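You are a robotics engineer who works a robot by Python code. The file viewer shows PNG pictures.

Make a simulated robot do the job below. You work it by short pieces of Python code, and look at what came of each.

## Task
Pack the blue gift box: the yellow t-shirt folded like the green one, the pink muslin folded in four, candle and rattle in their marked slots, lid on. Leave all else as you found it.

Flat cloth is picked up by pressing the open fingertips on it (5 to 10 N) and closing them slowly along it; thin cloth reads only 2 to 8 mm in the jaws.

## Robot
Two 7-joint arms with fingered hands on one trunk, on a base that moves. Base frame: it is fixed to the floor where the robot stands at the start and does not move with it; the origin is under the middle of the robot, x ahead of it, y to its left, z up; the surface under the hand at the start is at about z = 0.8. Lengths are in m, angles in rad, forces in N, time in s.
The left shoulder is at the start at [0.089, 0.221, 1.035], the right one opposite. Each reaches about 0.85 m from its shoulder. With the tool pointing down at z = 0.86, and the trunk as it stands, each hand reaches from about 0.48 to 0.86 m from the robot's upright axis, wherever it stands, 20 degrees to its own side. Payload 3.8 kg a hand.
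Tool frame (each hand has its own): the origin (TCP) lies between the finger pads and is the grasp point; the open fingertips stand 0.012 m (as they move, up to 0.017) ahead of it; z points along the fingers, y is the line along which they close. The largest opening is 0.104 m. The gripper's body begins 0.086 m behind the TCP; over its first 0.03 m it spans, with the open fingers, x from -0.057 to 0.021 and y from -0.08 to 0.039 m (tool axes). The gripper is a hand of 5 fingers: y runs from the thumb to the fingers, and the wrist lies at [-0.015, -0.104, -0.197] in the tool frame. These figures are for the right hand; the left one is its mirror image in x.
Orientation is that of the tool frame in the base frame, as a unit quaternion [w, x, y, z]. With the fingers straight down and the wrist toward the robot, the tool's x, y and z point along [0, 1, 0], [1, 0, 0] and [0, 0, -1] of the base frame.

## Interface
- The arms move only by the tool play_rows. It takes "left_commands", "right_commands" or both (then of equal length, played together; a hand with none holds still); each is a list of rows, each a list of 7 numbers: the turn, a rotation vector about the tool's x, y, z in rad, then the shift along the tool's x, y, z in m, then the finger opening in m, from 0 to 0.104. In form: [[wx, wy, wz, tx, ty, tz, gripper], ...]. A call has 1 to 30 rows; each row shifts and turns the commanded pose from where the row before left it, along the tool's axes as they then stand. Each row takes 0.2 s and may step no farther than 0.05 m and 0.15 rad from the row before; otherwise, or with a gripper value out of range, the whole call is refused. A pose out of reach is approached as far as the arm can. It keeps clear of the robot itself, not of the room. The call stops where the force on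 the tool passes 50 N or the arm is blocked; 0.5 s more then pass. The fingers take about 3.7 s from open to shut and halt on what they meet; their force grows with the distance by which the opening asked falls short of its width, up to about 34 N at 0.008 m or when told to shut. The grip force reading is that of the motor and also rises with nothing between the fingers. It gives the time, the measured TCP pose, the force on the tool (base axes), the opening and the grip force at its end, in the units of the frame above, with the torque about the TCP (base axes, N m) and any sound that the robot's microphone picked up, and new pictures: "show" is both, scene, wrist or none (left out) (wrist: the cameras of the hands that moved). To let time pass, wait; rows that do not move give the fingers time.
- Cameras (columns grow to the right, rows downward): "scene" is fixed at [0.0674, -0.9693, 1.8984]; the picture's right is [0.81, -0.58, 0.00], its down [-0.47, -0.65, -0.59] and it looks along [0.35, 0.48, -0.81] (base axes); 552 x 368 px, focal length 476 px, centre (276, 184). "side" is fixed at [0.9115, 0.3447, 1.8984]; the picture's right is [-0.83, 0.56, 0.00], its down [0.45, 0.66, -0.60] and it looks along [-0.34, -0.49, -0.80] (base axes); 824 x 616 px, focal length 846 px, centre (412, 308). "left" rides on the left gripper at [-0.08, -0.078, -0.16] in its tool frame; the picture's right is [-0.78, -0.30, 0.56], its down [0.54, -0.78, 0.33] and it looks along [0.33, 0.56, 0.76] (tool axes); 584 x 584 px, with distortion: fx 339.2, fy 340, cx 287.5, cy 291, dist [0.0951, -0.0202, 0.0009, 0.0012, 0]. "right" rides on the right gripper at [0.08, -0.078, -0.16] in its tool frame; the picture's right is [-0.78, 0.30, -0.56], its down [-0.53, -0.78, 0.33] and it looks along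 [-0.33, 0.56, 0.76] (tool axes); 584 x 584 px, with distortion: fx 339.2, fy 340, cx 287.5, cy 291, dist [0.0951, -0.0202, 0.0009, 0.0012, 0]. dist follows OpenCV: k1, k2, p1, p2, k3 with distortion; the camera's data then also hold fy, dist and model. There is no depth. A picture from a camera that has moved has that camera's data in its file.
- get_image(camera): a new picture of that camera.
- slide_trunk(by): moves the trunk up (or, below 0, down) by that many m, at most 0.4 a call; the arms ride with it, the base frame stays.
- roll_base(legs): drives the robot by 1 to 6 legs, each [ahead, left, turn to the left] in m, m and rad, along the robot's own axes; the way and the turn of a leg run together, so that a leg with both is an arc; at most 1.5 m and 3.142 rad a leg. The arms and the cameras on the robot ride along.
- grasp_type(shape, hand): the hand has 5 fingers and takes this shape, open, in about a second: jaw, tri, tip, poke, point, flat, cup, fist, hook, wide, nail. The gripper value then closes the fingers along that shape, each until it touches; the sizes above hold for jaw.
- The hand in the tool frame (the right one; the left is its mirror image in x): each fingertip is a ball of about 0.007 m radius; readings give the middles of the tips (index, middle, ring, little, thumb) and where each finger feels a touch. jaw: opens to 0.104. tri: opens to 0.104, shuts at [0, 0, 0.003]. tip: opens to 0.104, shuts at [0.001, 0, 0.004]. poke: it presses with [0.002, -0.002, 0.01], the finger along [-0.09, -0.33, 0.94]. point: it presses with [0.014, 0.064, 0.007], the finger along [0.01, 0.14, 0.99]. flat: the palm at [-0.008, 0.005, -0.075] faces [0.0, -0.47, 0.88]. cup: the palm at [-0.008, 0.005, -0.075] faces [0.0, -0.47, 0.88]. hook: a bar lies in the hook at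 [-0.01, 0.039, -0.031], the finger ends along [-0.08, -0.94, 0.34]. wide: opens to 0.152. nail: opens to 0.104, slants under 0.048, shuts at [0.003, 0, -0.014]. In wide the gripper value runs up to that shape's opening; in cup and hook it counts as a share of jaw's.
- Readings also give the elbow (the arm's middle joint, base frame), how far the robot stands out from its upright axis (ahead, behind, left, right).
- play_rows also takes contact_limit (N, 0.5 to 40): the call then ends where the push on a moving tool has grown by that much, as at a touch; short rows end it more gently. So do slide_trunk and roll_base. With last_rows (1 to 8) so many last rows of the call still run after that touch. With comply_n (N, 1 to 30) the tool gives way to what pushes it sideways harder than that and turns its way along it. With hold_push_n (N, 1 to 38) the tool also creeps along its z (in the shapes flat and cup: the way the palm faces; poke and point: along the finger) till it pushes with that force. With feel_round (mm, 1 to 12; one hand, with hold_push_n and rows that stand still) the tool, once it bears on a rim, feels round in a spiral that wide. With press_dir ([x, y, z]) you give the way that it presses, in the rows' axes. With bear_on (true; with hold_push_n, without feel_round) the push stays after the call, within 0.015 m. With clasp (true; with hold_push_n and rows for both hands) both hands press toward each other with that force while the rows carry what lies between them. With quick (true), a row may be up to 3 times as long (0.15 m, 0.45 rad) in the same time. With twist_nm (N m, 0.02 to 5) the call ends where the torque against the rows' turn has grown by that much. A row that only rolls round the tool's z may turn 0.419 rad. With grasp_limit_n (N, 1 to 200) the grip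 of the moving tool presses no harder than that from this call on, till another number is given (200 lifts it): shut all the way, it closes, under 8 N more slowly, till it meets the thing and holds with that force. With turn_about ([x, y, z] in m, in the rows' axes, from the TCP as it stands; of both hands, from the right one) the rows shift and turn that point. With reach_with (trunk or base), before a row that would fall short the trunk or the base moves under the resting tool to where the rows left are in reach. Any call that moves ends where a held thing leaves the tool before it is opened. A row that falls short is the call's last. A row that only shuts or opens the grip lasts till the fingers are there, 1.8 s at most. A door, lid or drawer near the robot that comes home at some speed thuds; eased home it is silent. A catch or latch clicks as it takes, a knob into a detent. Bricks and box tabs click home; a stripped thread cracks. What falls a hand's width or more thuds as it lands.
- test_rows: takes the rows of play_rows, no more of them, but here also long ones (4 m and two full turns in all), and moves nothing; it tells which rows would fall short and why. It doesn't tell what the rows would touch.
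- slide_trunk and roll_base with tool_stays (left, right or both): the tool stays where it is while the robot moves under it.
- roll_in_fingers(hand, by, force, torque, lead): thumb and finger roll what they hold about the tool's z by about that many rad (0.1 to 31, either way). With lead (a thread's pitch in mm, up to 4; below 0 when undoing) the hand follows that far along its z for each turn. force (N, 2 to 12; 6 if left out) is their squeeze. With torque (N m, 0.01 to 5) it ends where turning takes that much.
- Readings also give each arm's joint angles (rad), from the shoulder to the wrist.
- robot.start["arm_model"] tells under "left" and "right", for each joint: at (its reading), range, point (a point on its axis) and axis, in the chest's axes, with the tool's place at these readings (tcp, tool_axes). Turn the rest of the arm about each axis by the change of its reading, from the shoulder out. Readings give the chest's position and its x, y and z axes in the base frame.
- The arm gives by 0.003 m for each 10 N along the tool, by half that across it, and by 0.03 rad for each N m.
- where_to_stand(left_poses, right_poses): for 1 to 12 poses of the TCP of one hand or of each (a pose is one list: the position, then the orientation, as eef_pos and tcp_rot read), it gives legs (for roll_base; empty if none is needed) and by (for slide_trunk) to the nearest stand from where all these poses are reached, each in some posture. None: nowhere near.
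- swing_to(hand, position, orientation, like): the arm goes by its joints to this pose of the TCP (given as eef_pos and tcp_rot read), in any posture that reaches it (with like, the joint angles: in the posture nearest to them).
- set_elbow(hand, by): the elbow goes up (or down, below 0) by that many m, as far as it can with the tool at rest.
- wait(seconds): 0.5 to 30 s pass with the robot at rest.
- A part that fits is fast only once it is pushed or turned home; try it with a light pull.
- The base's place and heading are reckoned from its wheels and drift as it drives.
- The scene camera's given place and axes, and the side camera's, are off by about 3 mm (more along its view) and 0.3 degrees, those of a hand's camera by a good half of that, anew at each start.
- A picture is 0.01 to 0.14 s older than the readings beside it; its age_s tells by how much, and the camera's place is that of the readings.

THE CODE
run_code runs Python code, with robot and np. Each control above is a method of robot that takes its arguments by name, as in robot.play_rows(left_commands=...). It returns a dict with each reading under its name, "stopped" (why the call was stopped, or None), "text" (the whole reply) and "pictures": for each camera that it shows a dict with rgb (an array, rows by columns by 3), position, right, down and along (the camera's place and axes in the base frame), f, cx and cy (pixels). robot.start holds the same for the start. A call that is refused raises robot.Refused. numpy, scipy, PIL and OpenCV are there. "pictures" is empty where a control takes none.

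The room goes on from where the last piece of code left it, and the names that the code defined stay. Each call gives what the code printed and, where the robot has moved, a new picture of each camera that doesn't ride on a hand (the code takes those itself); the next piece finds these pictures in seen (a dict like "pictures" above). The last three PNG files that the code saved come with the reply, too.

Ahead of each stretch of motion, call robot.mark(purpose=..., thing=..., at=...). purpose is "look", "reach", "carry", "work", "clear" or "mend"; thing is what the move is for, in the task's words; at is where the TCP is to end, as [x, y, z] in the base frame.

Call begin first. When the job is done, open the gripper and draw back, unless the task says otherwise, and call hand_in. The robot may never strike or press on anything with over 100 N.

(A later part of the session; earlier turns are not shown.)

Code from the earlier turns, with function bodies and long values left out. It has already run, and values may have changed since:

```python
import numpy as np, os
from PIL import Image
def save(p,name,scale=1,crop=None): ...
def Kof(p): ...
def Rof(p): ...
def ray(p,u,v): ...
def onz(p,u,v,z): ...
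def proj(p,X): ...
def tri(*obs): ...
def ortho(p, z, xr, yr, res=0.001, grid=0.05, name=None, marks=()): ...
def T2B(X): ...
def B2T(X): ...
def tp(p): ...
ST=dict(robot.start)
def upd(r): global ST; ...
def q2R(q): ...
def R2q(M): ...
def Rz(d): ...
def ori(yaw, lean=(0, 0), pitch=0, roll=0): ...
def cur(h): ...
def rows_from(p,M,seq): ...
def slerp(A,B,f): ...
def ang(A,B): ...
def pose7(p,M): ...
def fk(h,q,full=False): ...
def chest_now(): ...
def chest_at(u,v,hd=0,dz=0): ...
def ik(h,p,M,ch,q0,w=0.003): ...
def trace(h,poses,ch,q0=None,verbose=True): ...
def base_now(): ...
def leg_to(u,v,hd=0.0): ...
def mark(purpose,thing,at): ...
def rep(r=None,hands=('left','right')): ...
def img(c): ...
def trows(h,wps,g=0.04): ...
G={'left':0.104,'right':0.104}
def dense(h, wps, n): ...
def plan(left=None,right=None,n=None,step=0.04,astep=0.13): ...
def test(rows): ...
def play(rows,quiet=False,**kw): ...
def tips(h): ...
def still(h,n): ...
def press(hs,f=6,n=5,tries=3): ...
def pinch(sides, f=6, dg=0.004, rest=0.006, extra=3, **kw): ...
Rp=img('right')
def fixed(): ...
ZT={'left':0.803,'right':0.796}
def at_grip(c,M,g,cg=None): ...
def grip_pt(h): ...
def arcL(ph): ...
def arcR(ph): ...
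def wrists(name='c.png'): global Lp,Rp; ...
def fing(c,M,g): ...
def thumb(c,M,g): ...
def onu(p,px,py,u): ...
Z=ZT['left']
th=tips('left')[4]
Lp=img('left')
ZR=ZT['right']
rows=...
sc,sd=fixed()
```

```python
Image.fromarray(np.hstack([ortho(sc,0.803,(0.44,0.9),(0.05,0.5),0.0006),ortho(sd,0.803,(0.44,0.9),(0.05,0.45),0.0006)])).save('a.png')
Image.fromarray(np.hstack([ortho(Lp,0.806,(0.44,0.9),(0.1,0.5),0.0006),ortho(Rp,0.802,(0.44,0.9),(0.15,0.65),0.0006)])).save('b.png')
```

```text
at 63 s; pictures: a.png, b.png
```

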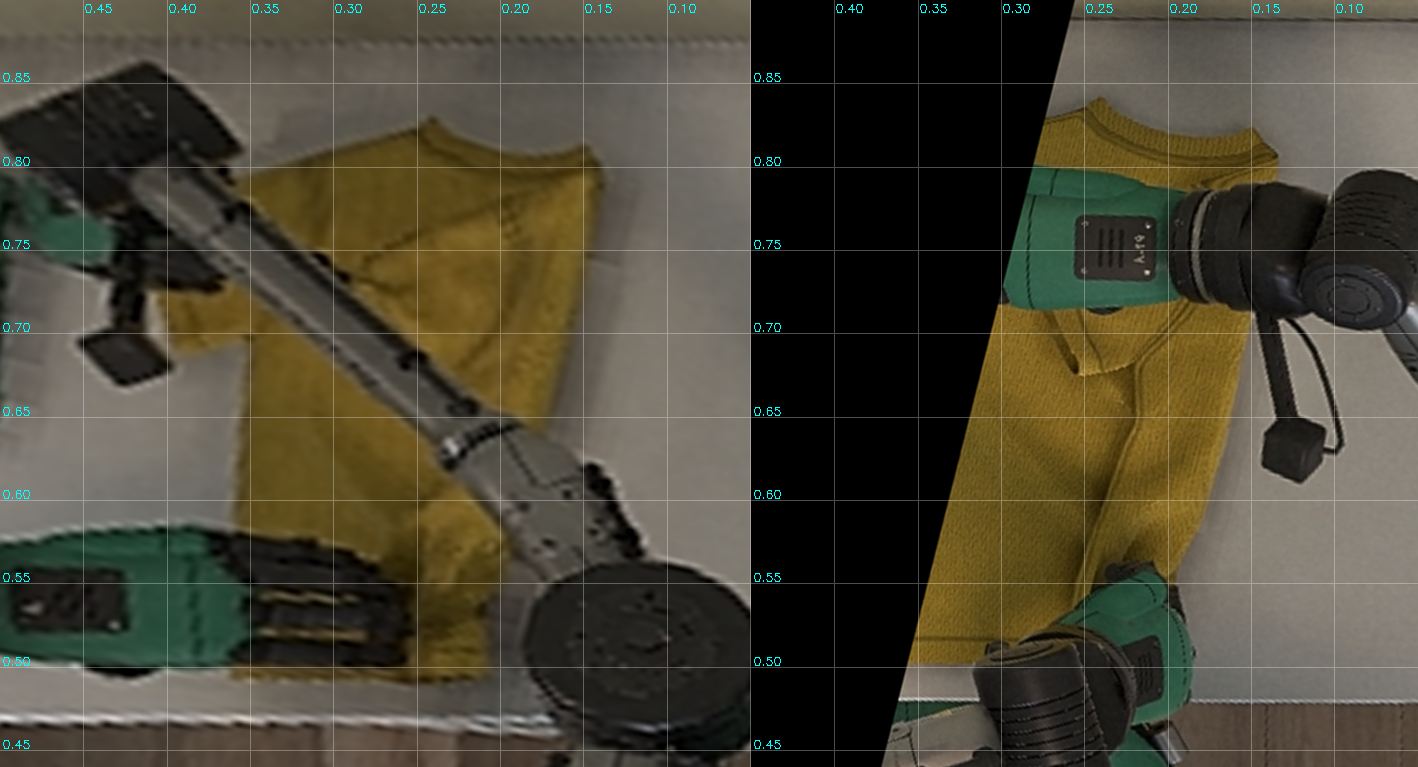

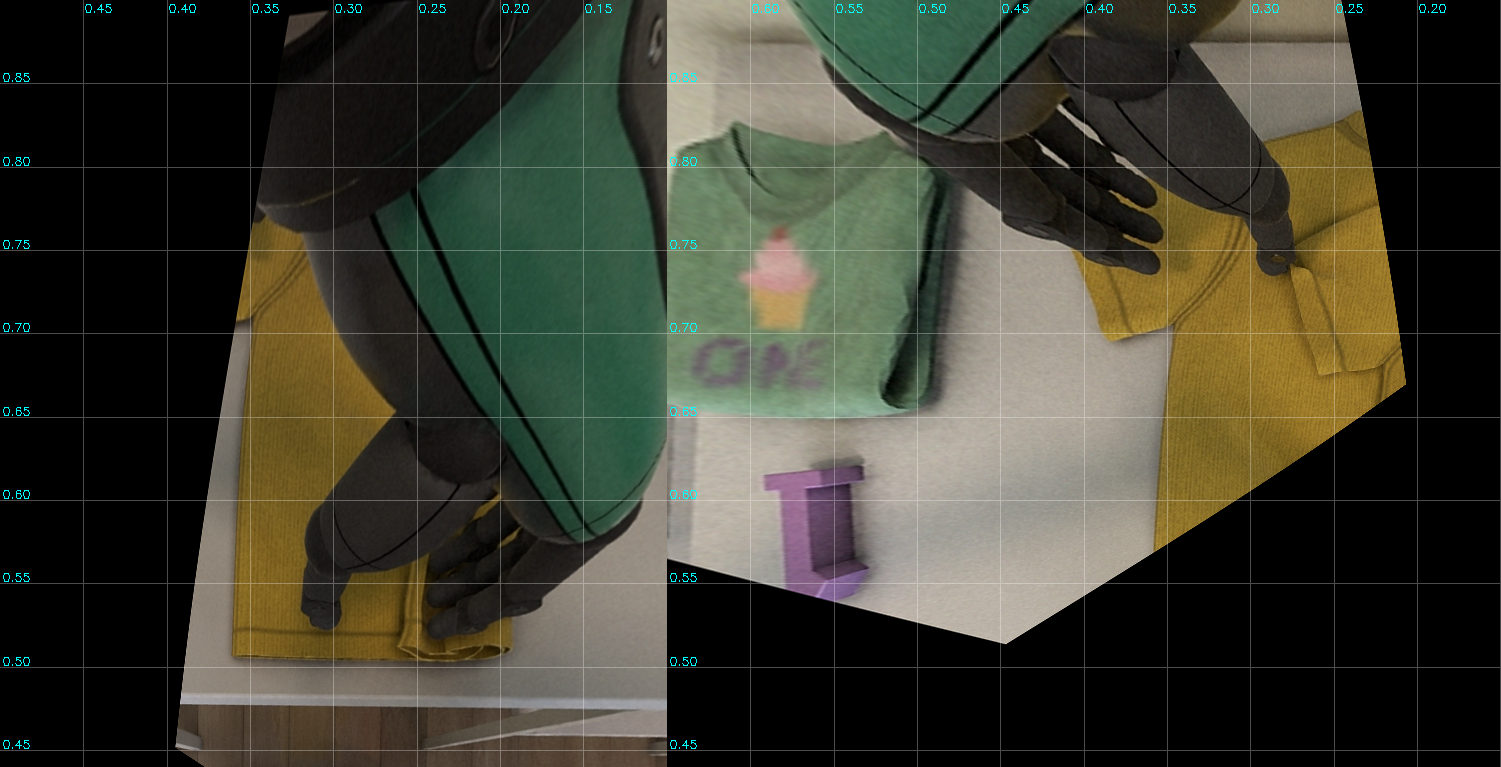

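```python
mark('mend','yellow t-shirt',[0.538,0.25,0.817])
rows=plan(left=[fing([0.530,0.252,Z+0.028],ori(-86,(0,-3)),0.05),fing([0.540,0.252,Z+0.018],ori(-86,(0,2)),0.05)],
          right=[([0.737,0.31,0.86],ori(88,(0,-5)),0.05),([0.73,0.22,0.90],ori(85),0.05)],n=7)
if test(rows):
    r=play(rows)
    press(['left'],f=2.5,n=4)
    print(tips('left'))
    g0=G['left']; gs=np.linspace(g0,0.102,14)
    r=play({'left_commands':[[0,0,0,0,float(b-a)/2,0,float(b)] for a,b in zip(gs[:-1],gs[1:])]},hold_push_n=2.5)
    print(tips('left'))
wrists(); sc,sd=fixed()
save(sd,'a.png',4,(230,420,550,616))
Image.fromarray(np.hstack([ortho(sc,0.803,(0.44,0.9),(0.05,0.5),0.0006),ortho(Lp,0.806,(0.44,0.9),(0.1,0.5),0.0006)])).save('b.png')
```

```text
rows 7 | every row is in reach
left p [0.5377 0.2839 0.8244] z [-0.   -0.03 -1.  ] y [ 0.07 -1.    0.03] F [ 0.1 -0.1 -0.3] open 0.0493 gf 0.1 q [ 1.61  1.08 -1.36  2.22  1.74 -1.01 -0.43] elb [0.38 0.68 1.  ]
right p [0.7301 0.2199 0.8992] z [ 0. -0. -1.] y [ 0.09  1.   -0.  ] F [-0.1  0.2  0.5] open 0.049 gf 0.0 q [ 1.55  0.29 -0.87  1.26  1.48 -1.53 -0.66] elb [ 0.49 -0.07  0.97]
  > t: 65.4
  > left joints allow a turn about the tool's z of: [2.967, -0.873]
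  > right joints allow a turn about the tool's z of: [3.142, -0.873]
left p [0.5377 0.2838 0.8171] z [-0.   -0.03 -1.  ] y [ 0.07 -1.    0.03] F [ 0.2 -0.3  1.7] open 0.0496 gf 0.0 q [ 1.59  1.08 -1.37  2.22  1.73 -1.   -0.44] elb [0.38 0.68 1.  ]
[[0.534  0.2515 0.8136]
 [0.551  0.2525 0.8143]
 [0.5678 0.2526 0.8182]
 [0.5833 0.2523 0.8301]
 [0.5348 0.3165 0.8129]]
left p [0.5395 0.2574 0.8157] z [-0.   -0.03 -1.  ] y [ 0.07 -1.    0.03] F [-0.2  0.5  1.4] open 0.1012 gf 0.0 q [ 1.6   0.98 -1.38  2.2   1.67 -0.99 -0.36] elb [0.4  0.66 0.99]
  > t: 71.1
  > left joints allow a turn about the tool's z of: [2.967, -2.793]
[[0.5374 0.1984 0.8143]
 [0.5545 0.2006 0.8134]
 [0.5704 0.2013 0.8165]
 [0.5863 0.2048 0.8356]
 [0.5361 0.3163 0.8122]]
at 71 s; pictures: scene, side, c.png, a.png, b.png
```

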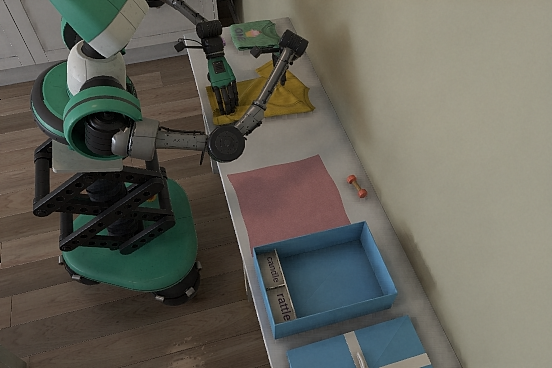

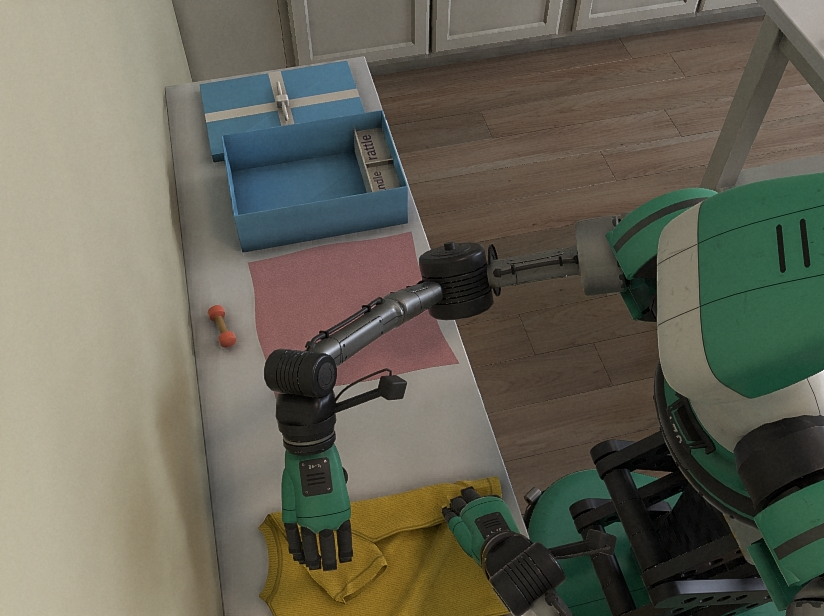

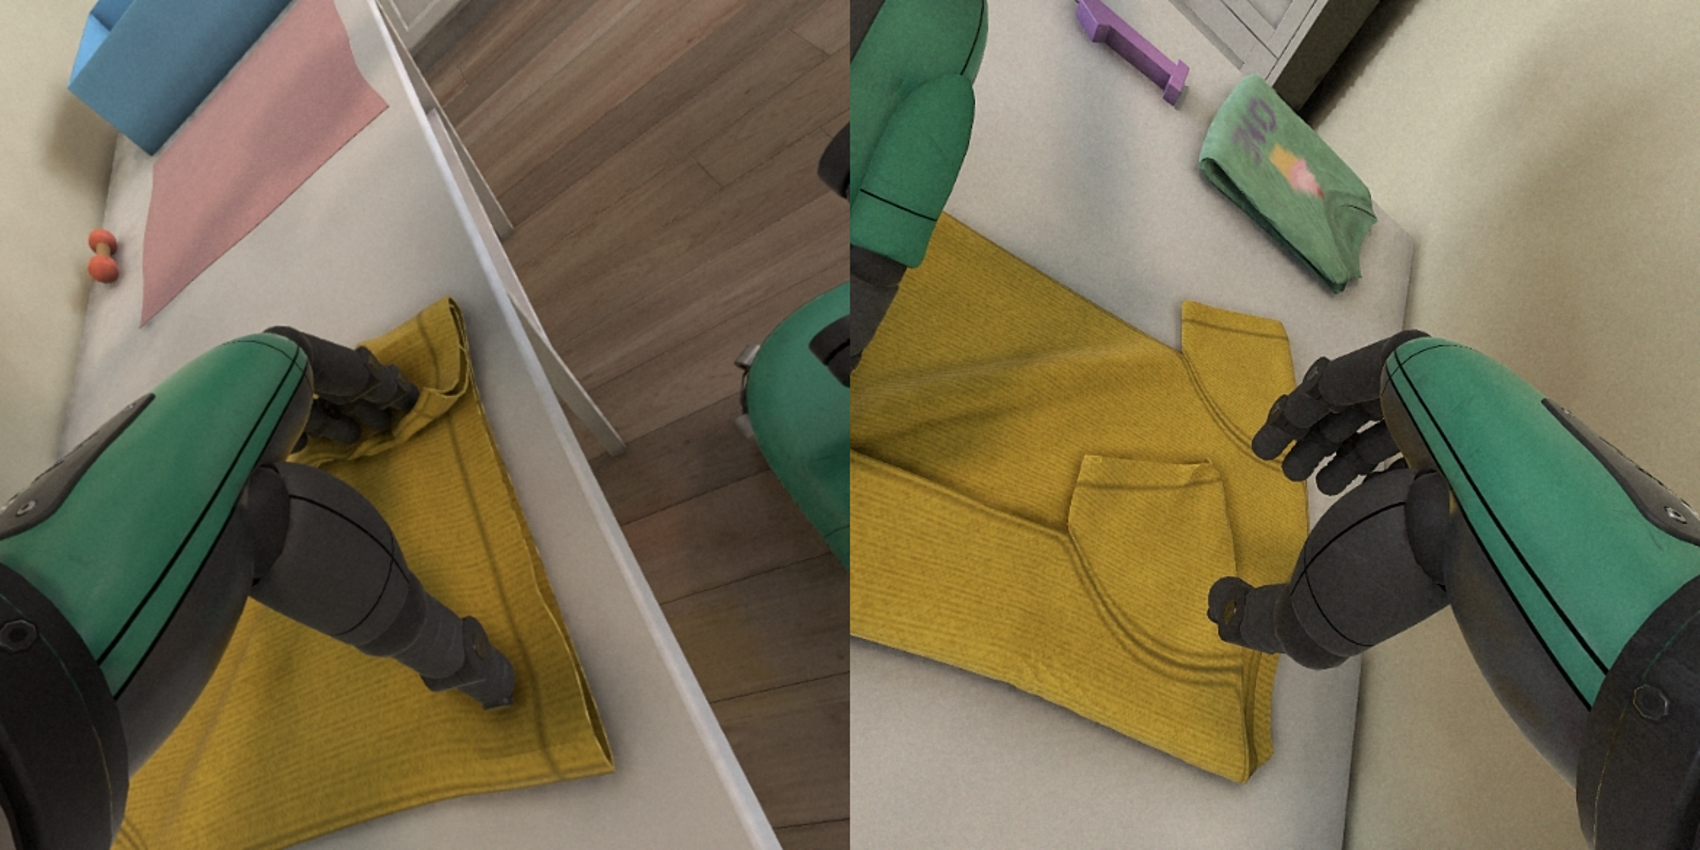

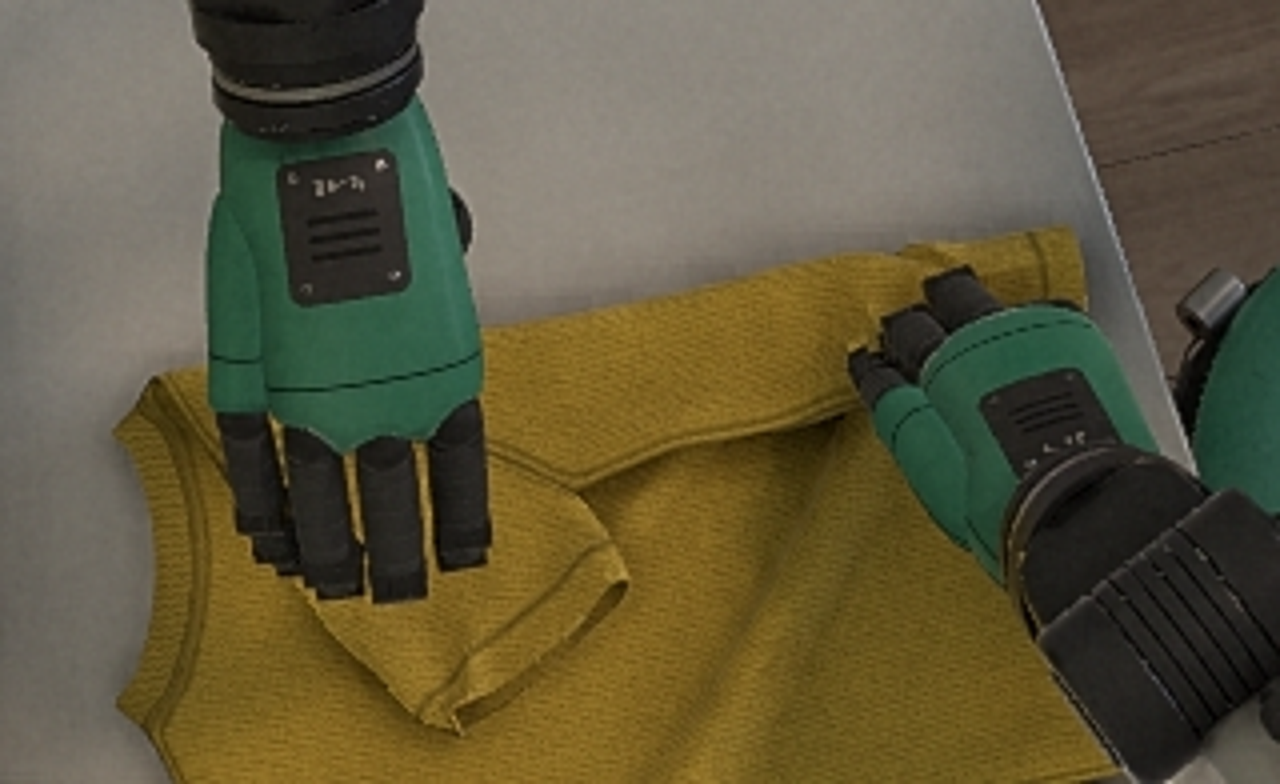

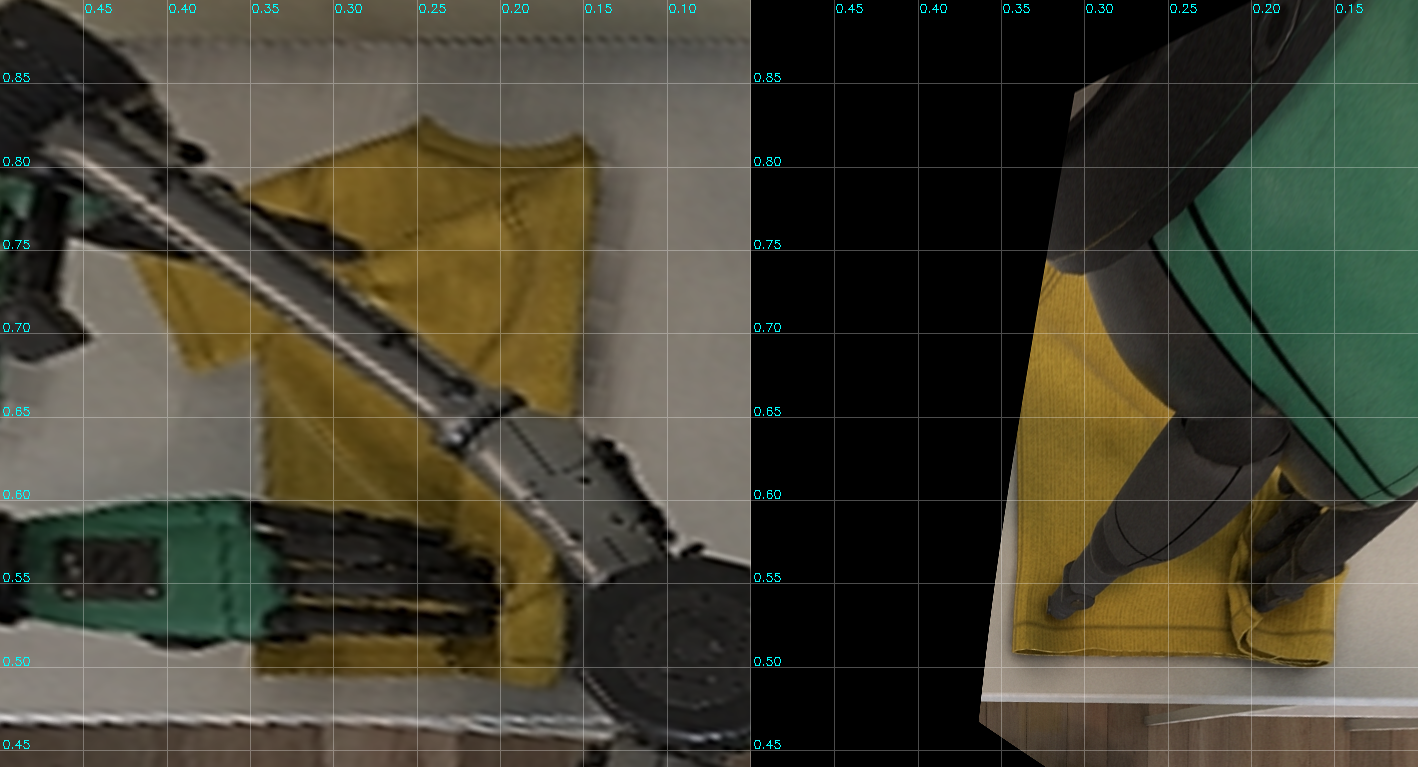

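```python
p,M=cur('left')
rows=plan(left=[(p+[0,0,0.03],M,0.10,0.3),([0.54,0.37,0.875],ori(-88),0.05,1)],
          right=[([0.74,0.32,0.885],ori(88),0.04,0.6),([0.745,0.378,0.845],ori(88),0.036,1)],n=13)
if test(rows):
    mark('reach','yellow t-shirt',[0.745,0.378,0.845]); r=play(rows)
wrists(); sc,sd=fixed()
Image.fromarray(np.hstack([ortho(sc,0.803,(0.44,0.9),(0.05,0.5),0.0006),ortho(sd,0.803,(0.44,0.9),(0.05,0.45),0.0006)])).save('a.png')
Image.fromarray(np.hstack([ortho(Lp,0.806,(0.44,0.9),(0.1,0.5),0.0006),ortho(Rp,0.800,(0.44,0.9),(0.2,0.65),0.0006,marks=tips('right'))])).save('b.png')
```

```text
rows 13 | every row is in reach
left p [0.5409 0.3712 0.8736] z [ 0. -0. -1.] y [ 0.03 -1.    0.  ] F [-0.2 -0.4  0. ] open 0.049 gf 0.0 q [ 1.62  1.3  -1.21  2.2   2.   -1.2  -0.69] elb [0.33 0.71 1.02]
right p [0.7445 0.3773 0.8457] z [-0.  0. -1.] y [0.04 1.   0.  ] F [0.  0.  0.4] open 0.036 gf 0.0 q [ 1.74 -0.15 -1.24  0.66  1.69 -1.23 -0.82] elb [0.5  0.07 1.01]
  > t: 74.9
  > left joints allow a turn about the tool's z of: [2.793, -0.873]
  > right joints allow a turn about the tool's z of: [1.92, 0.0]
at 75 s; pictures: scene, side, c.png, a.png, b.png
```

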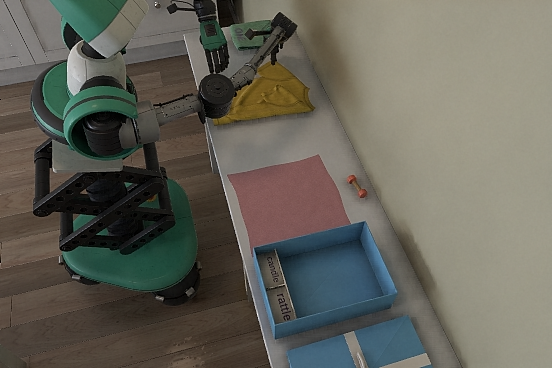

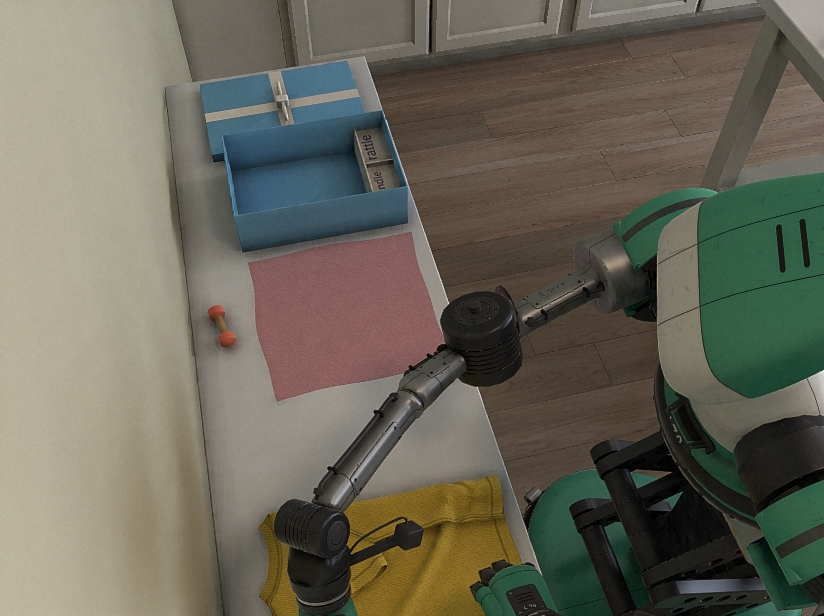

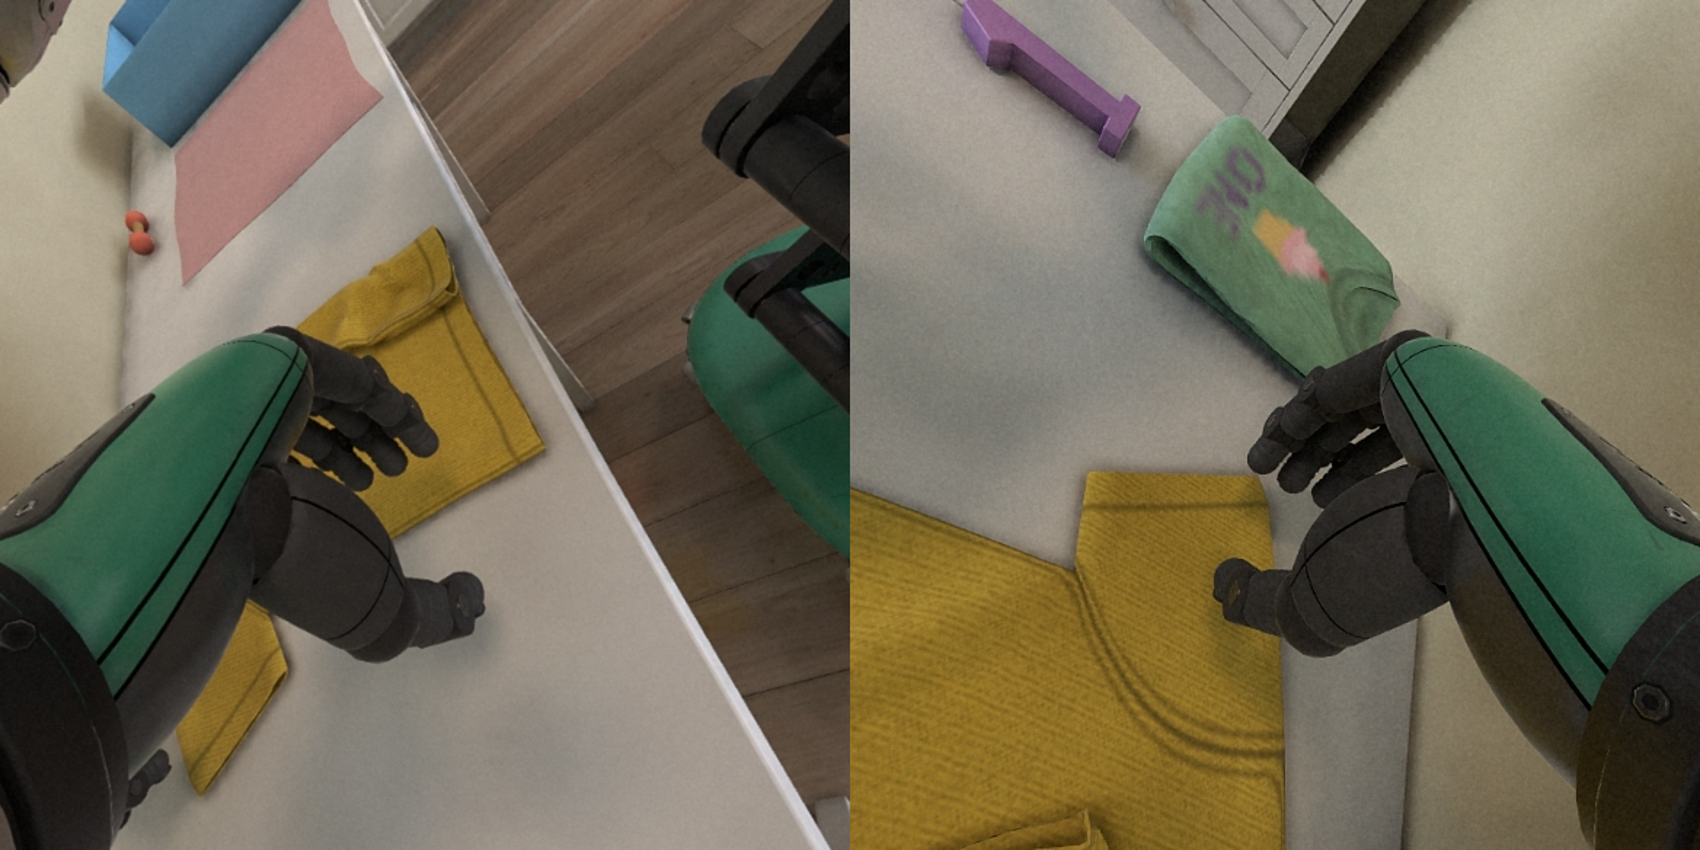

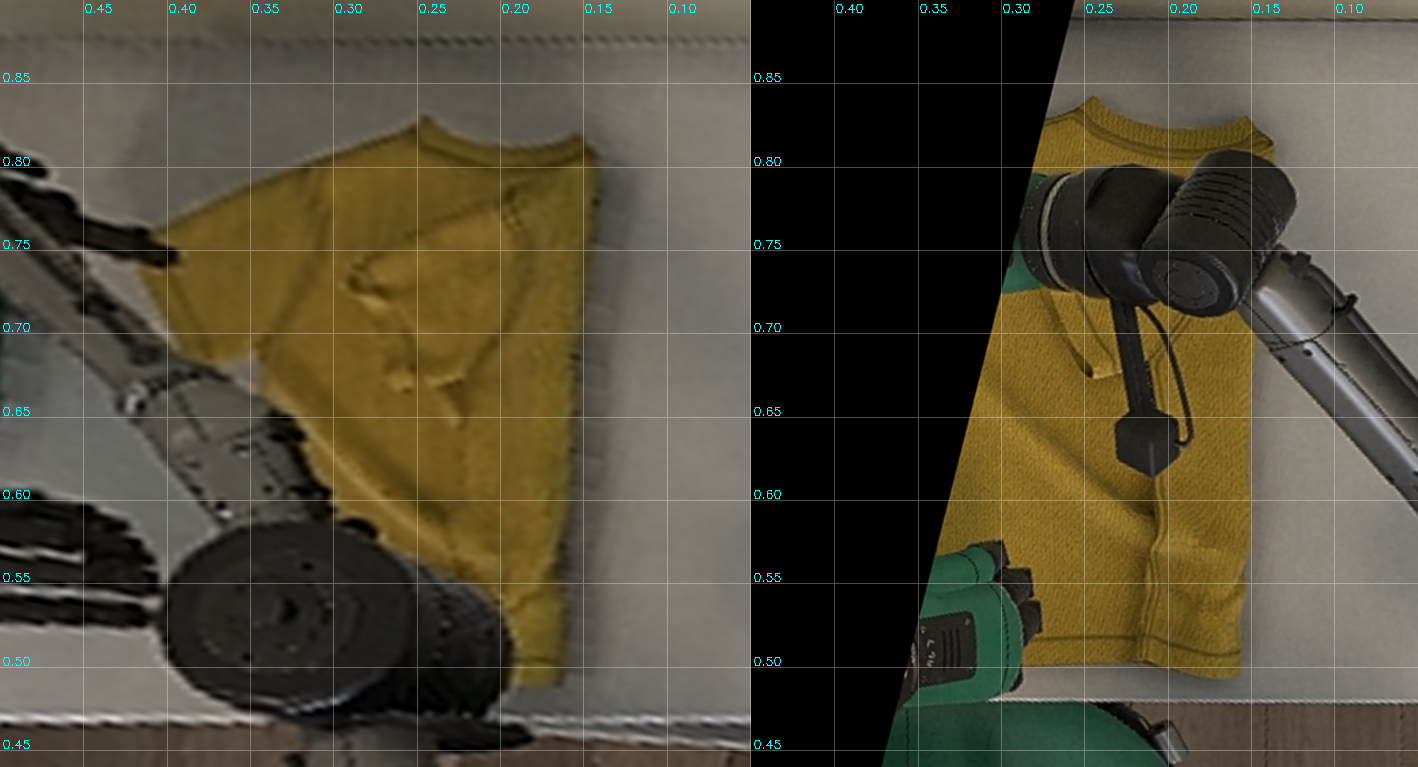

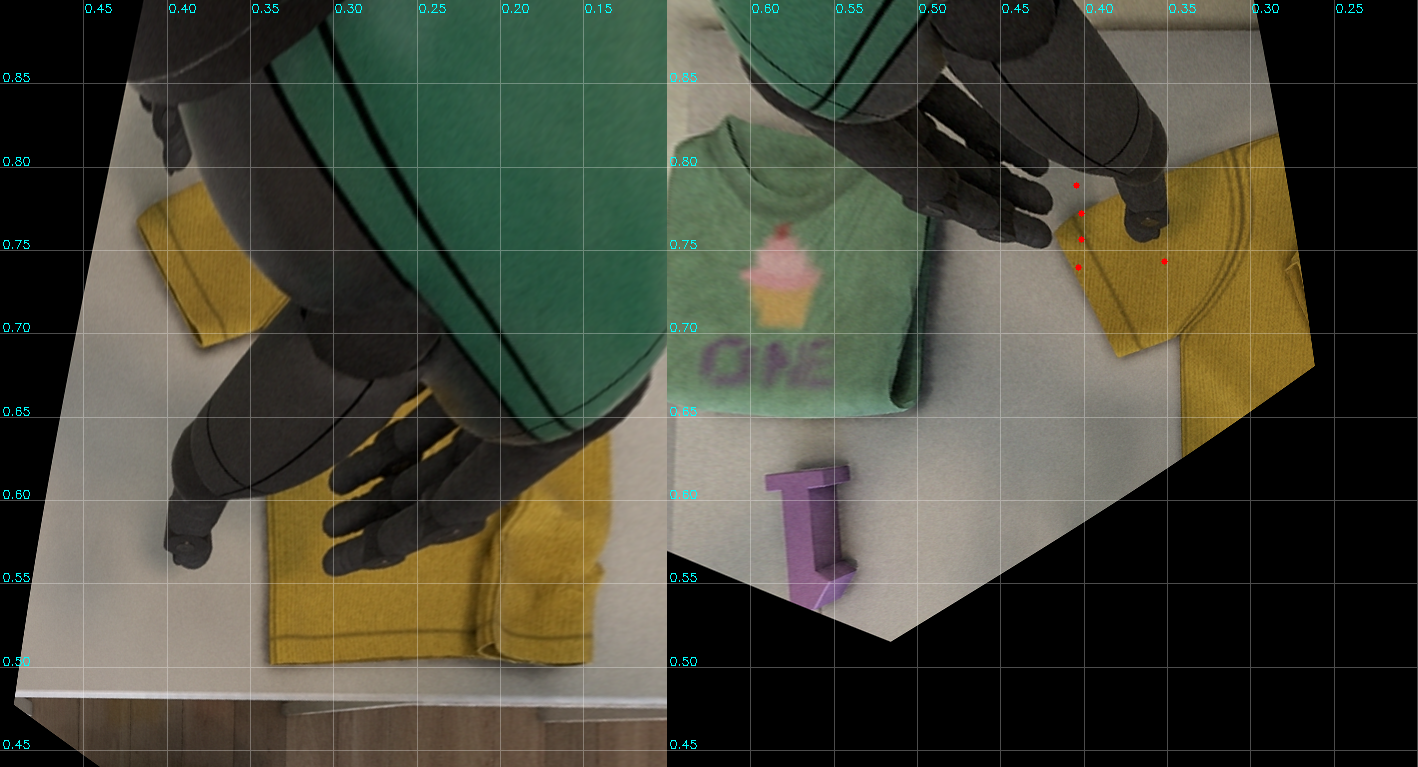

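```python
mark('work','yellow t-shirt',[0.745,0.36,0.81])
r=play(plan(right=[([0.745,0.378,0.817],ori(88),0.036)],n=4),quiet=True,grasp_limit_n=14)
press(['right'],f=6,n=6)
if ST['right_ft_force'][2]>3.5:
    r=pinch({'right':-1},rest=0.0)
    print(ST['right_fingertips'])
wrists(); sc,sd=fixed()
save(Rp,'a.png',3,(100,240,420,520))
Image.fromarray(np.hstack([ortho(sc,0.803,(0.44,0.9),(0.05,0.5),0.0006),ortho(Lp,0.806,(0.44,0.9),(0.1,0.5),0.0006)])).save('b.png')
```

```text
right p [0.7449 0.3782 0.8098] z [-0. -0. -1.] y [ 0.04  1.   -0.  ] F [0.3 0.  6.3] open 0.0365 gf 0.0 q [ 1.74 -0.16 -1.39  0.62  1.82 -1.15 -0.87] elb [0.5  0.07 1.01]
right p [0.7437 0.3612 0.8094] z [-0.  0. -1.] y [0.04 1.   0.  ] F [0.5 1.2 6. ] open 0.0072 gf 14.2 q [ 1.72 -0.07 -1.38  0.74  1.81 -1.14 -0.84] elb [0.5  0.04 1.  ]
  > t: 80.8
  > left_mean force: [-0.29, -0.26, -0.34]
  > right_mean force: [0.38, 0.98, 6.71]
  > right joints allow a turn about the tool's z of: [2.094, -0.175]
[[0.0066, 0.0099, 0.0042], [-0.011, 0.0079, 0.0015], [-0.0268, 0.0056, -0.0004], [-0.0416, 0.0077, -0.0124], [0.001, -0.0017, -0.0001]]
at 81 s; pictures: scene, side, c.png, a.png, b.png
```

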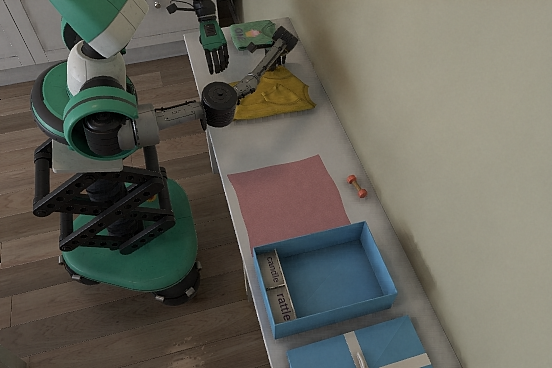

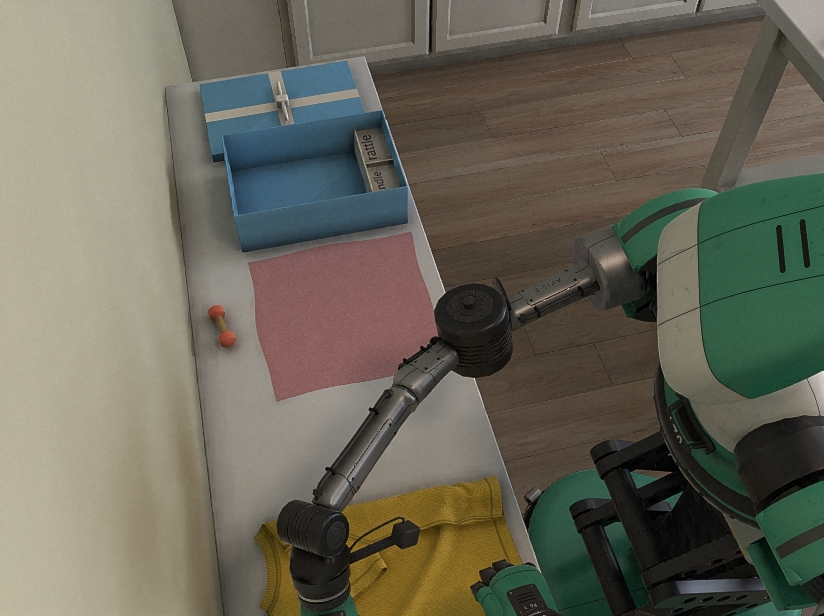

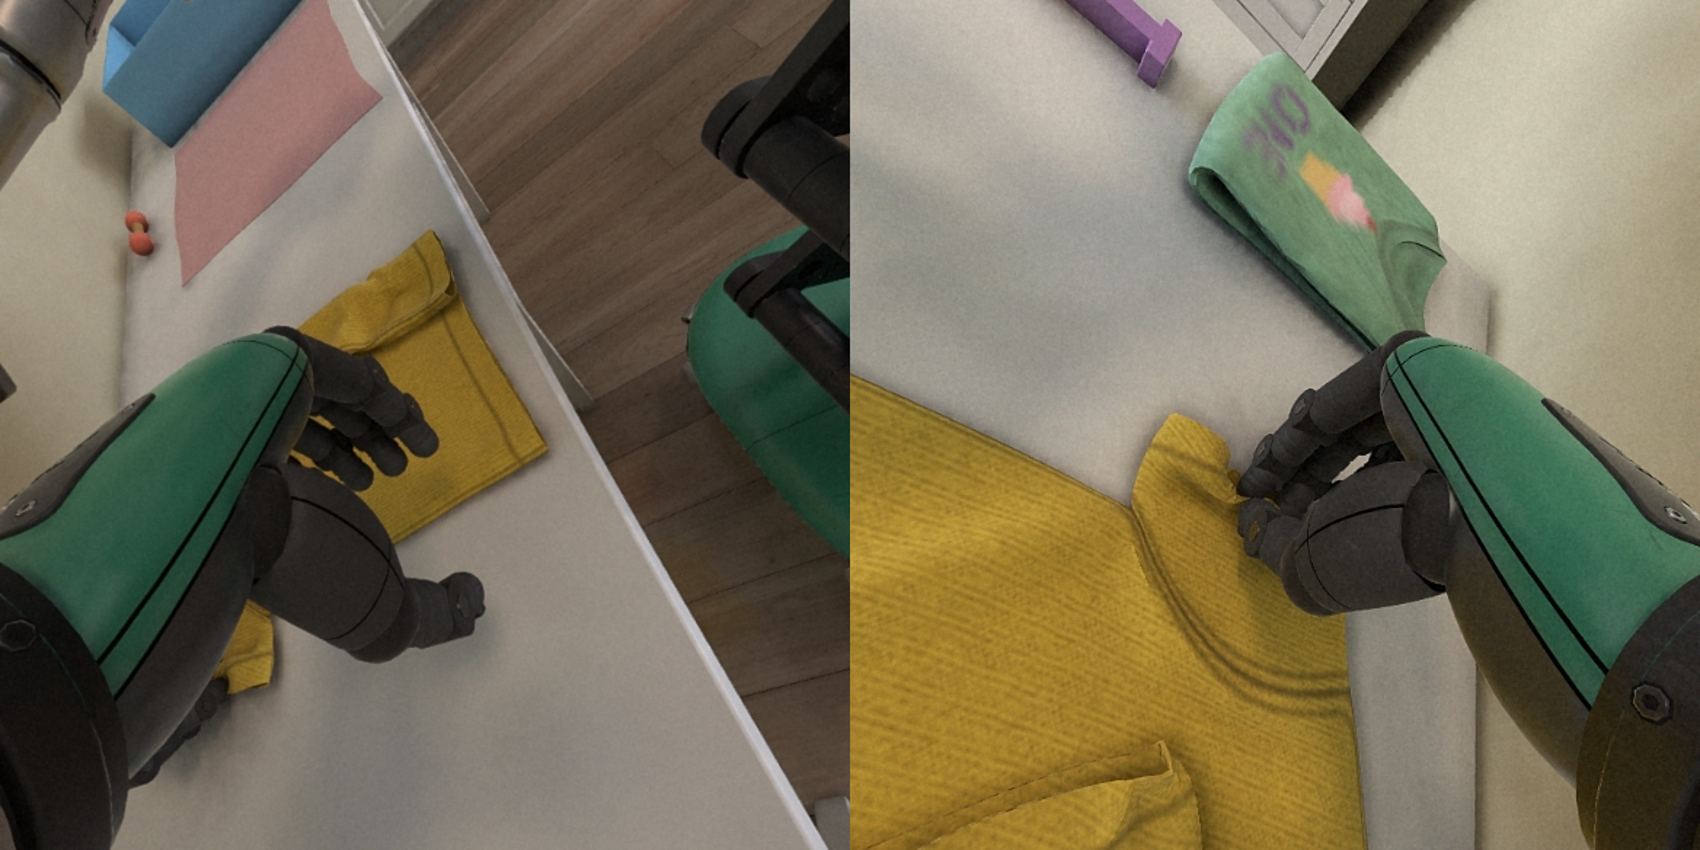

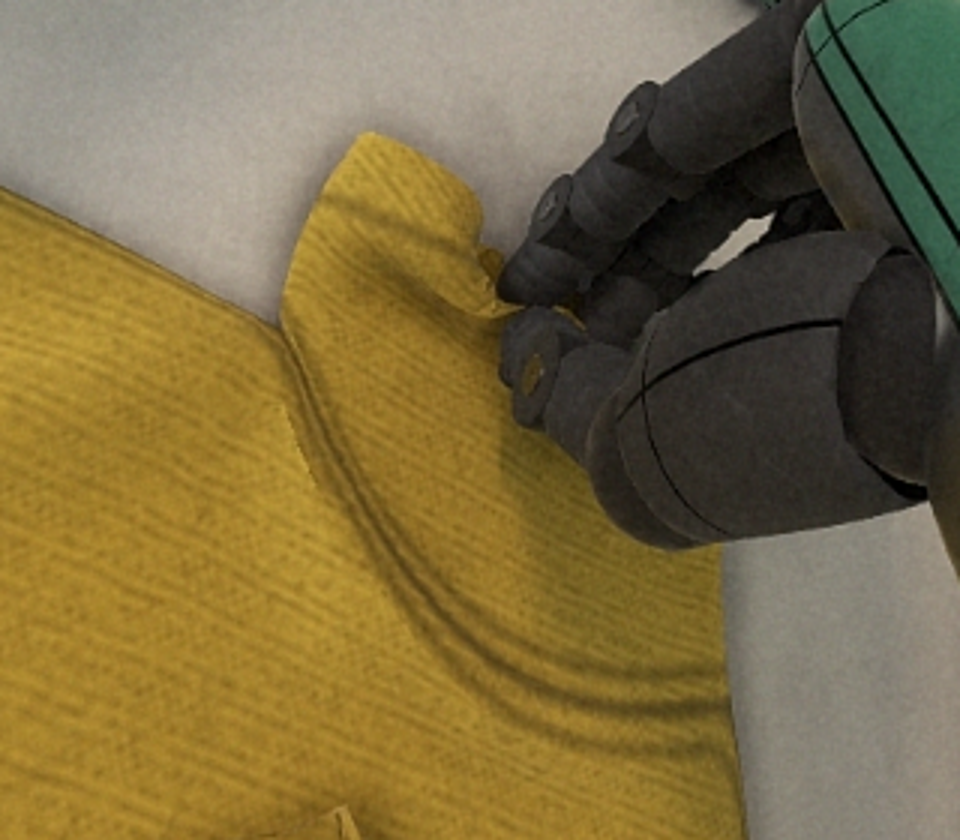

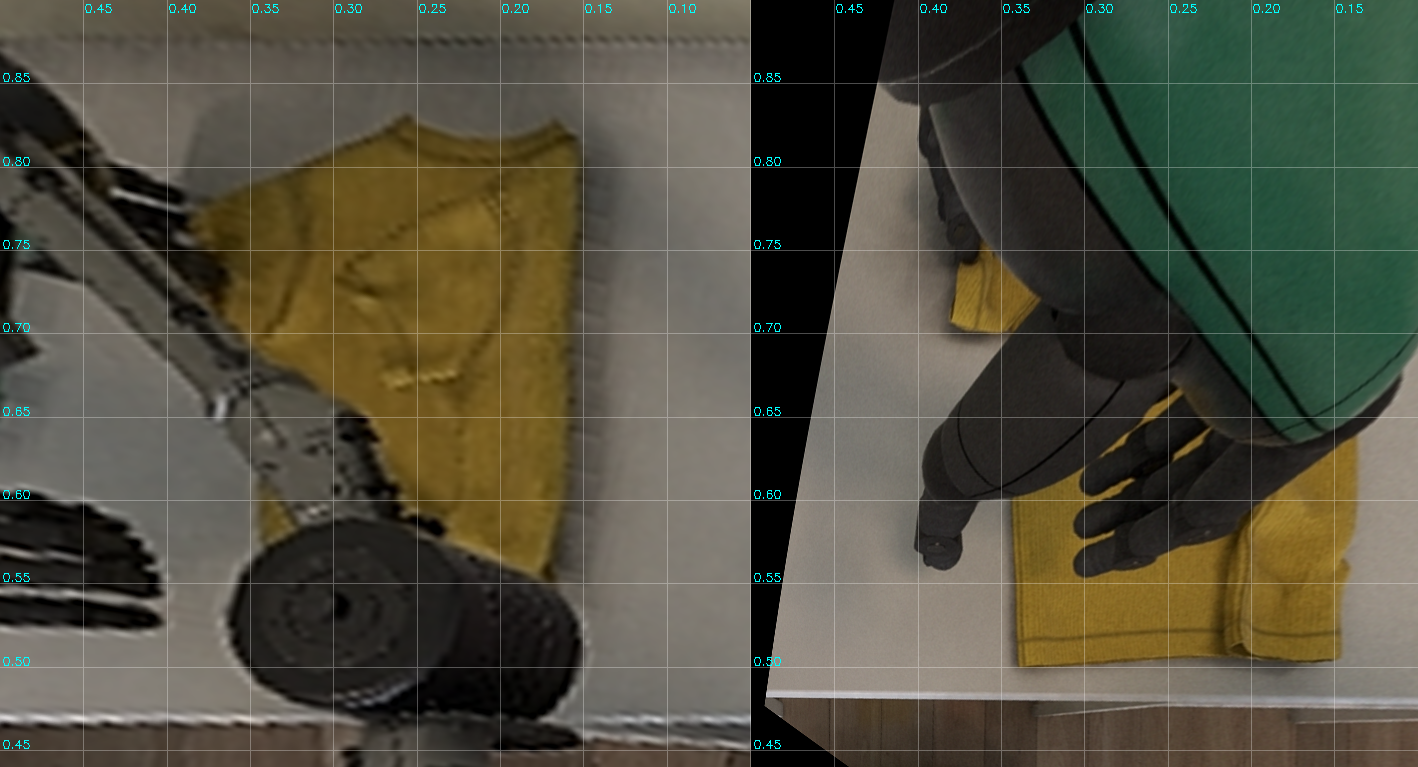

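```python
print(grip_pt('right'))
def arcR2(ph):
    f=ph/180; s_,c_=np.sin(np.radians(ph)),np.cos(np.radians(ph))
    return at_grip([0.744,0.282+0.084*c_,ZR+0.010+0.018*f+0.058*s_],ori(88,(0,-32*f)),0.0)
full=plan(right=[arcR2(a) for a in range(15,181,15)],n=16)
if test(full):
    mark('work','yellow t-shirt',arcR2(180)[0])
    r=play(plan(right=[arcR2(a) for a in range(15,136,15)],n=13))
wrists(); sc,sd=fixed()
save(sd,'a.png',4,(230,420,550,616))
save(sc,'b.png',8,(190,45,330,140))
```

```text
[0.7438 0.3662 0.8064]
rows 16 | every row is in reach
right p [0.7453 0.2158 0.8591] z [ 0.    0.4  -0.91] y [0.03 0.91 0.4 ] F [-0.   0.3  0.4] open 0.0052 gf 14.1 q [ 1.51  0.5  -1.1   1.21  2.08 -1.13 -1.08] elb [ 0.47 -0.12  0.96]
  > t: 83.9
  > right joints allow a turn about the tool's z of: [3.665, -0.873]
at 84 s; pictures: scene, side, c.png, a.png, b.png
```

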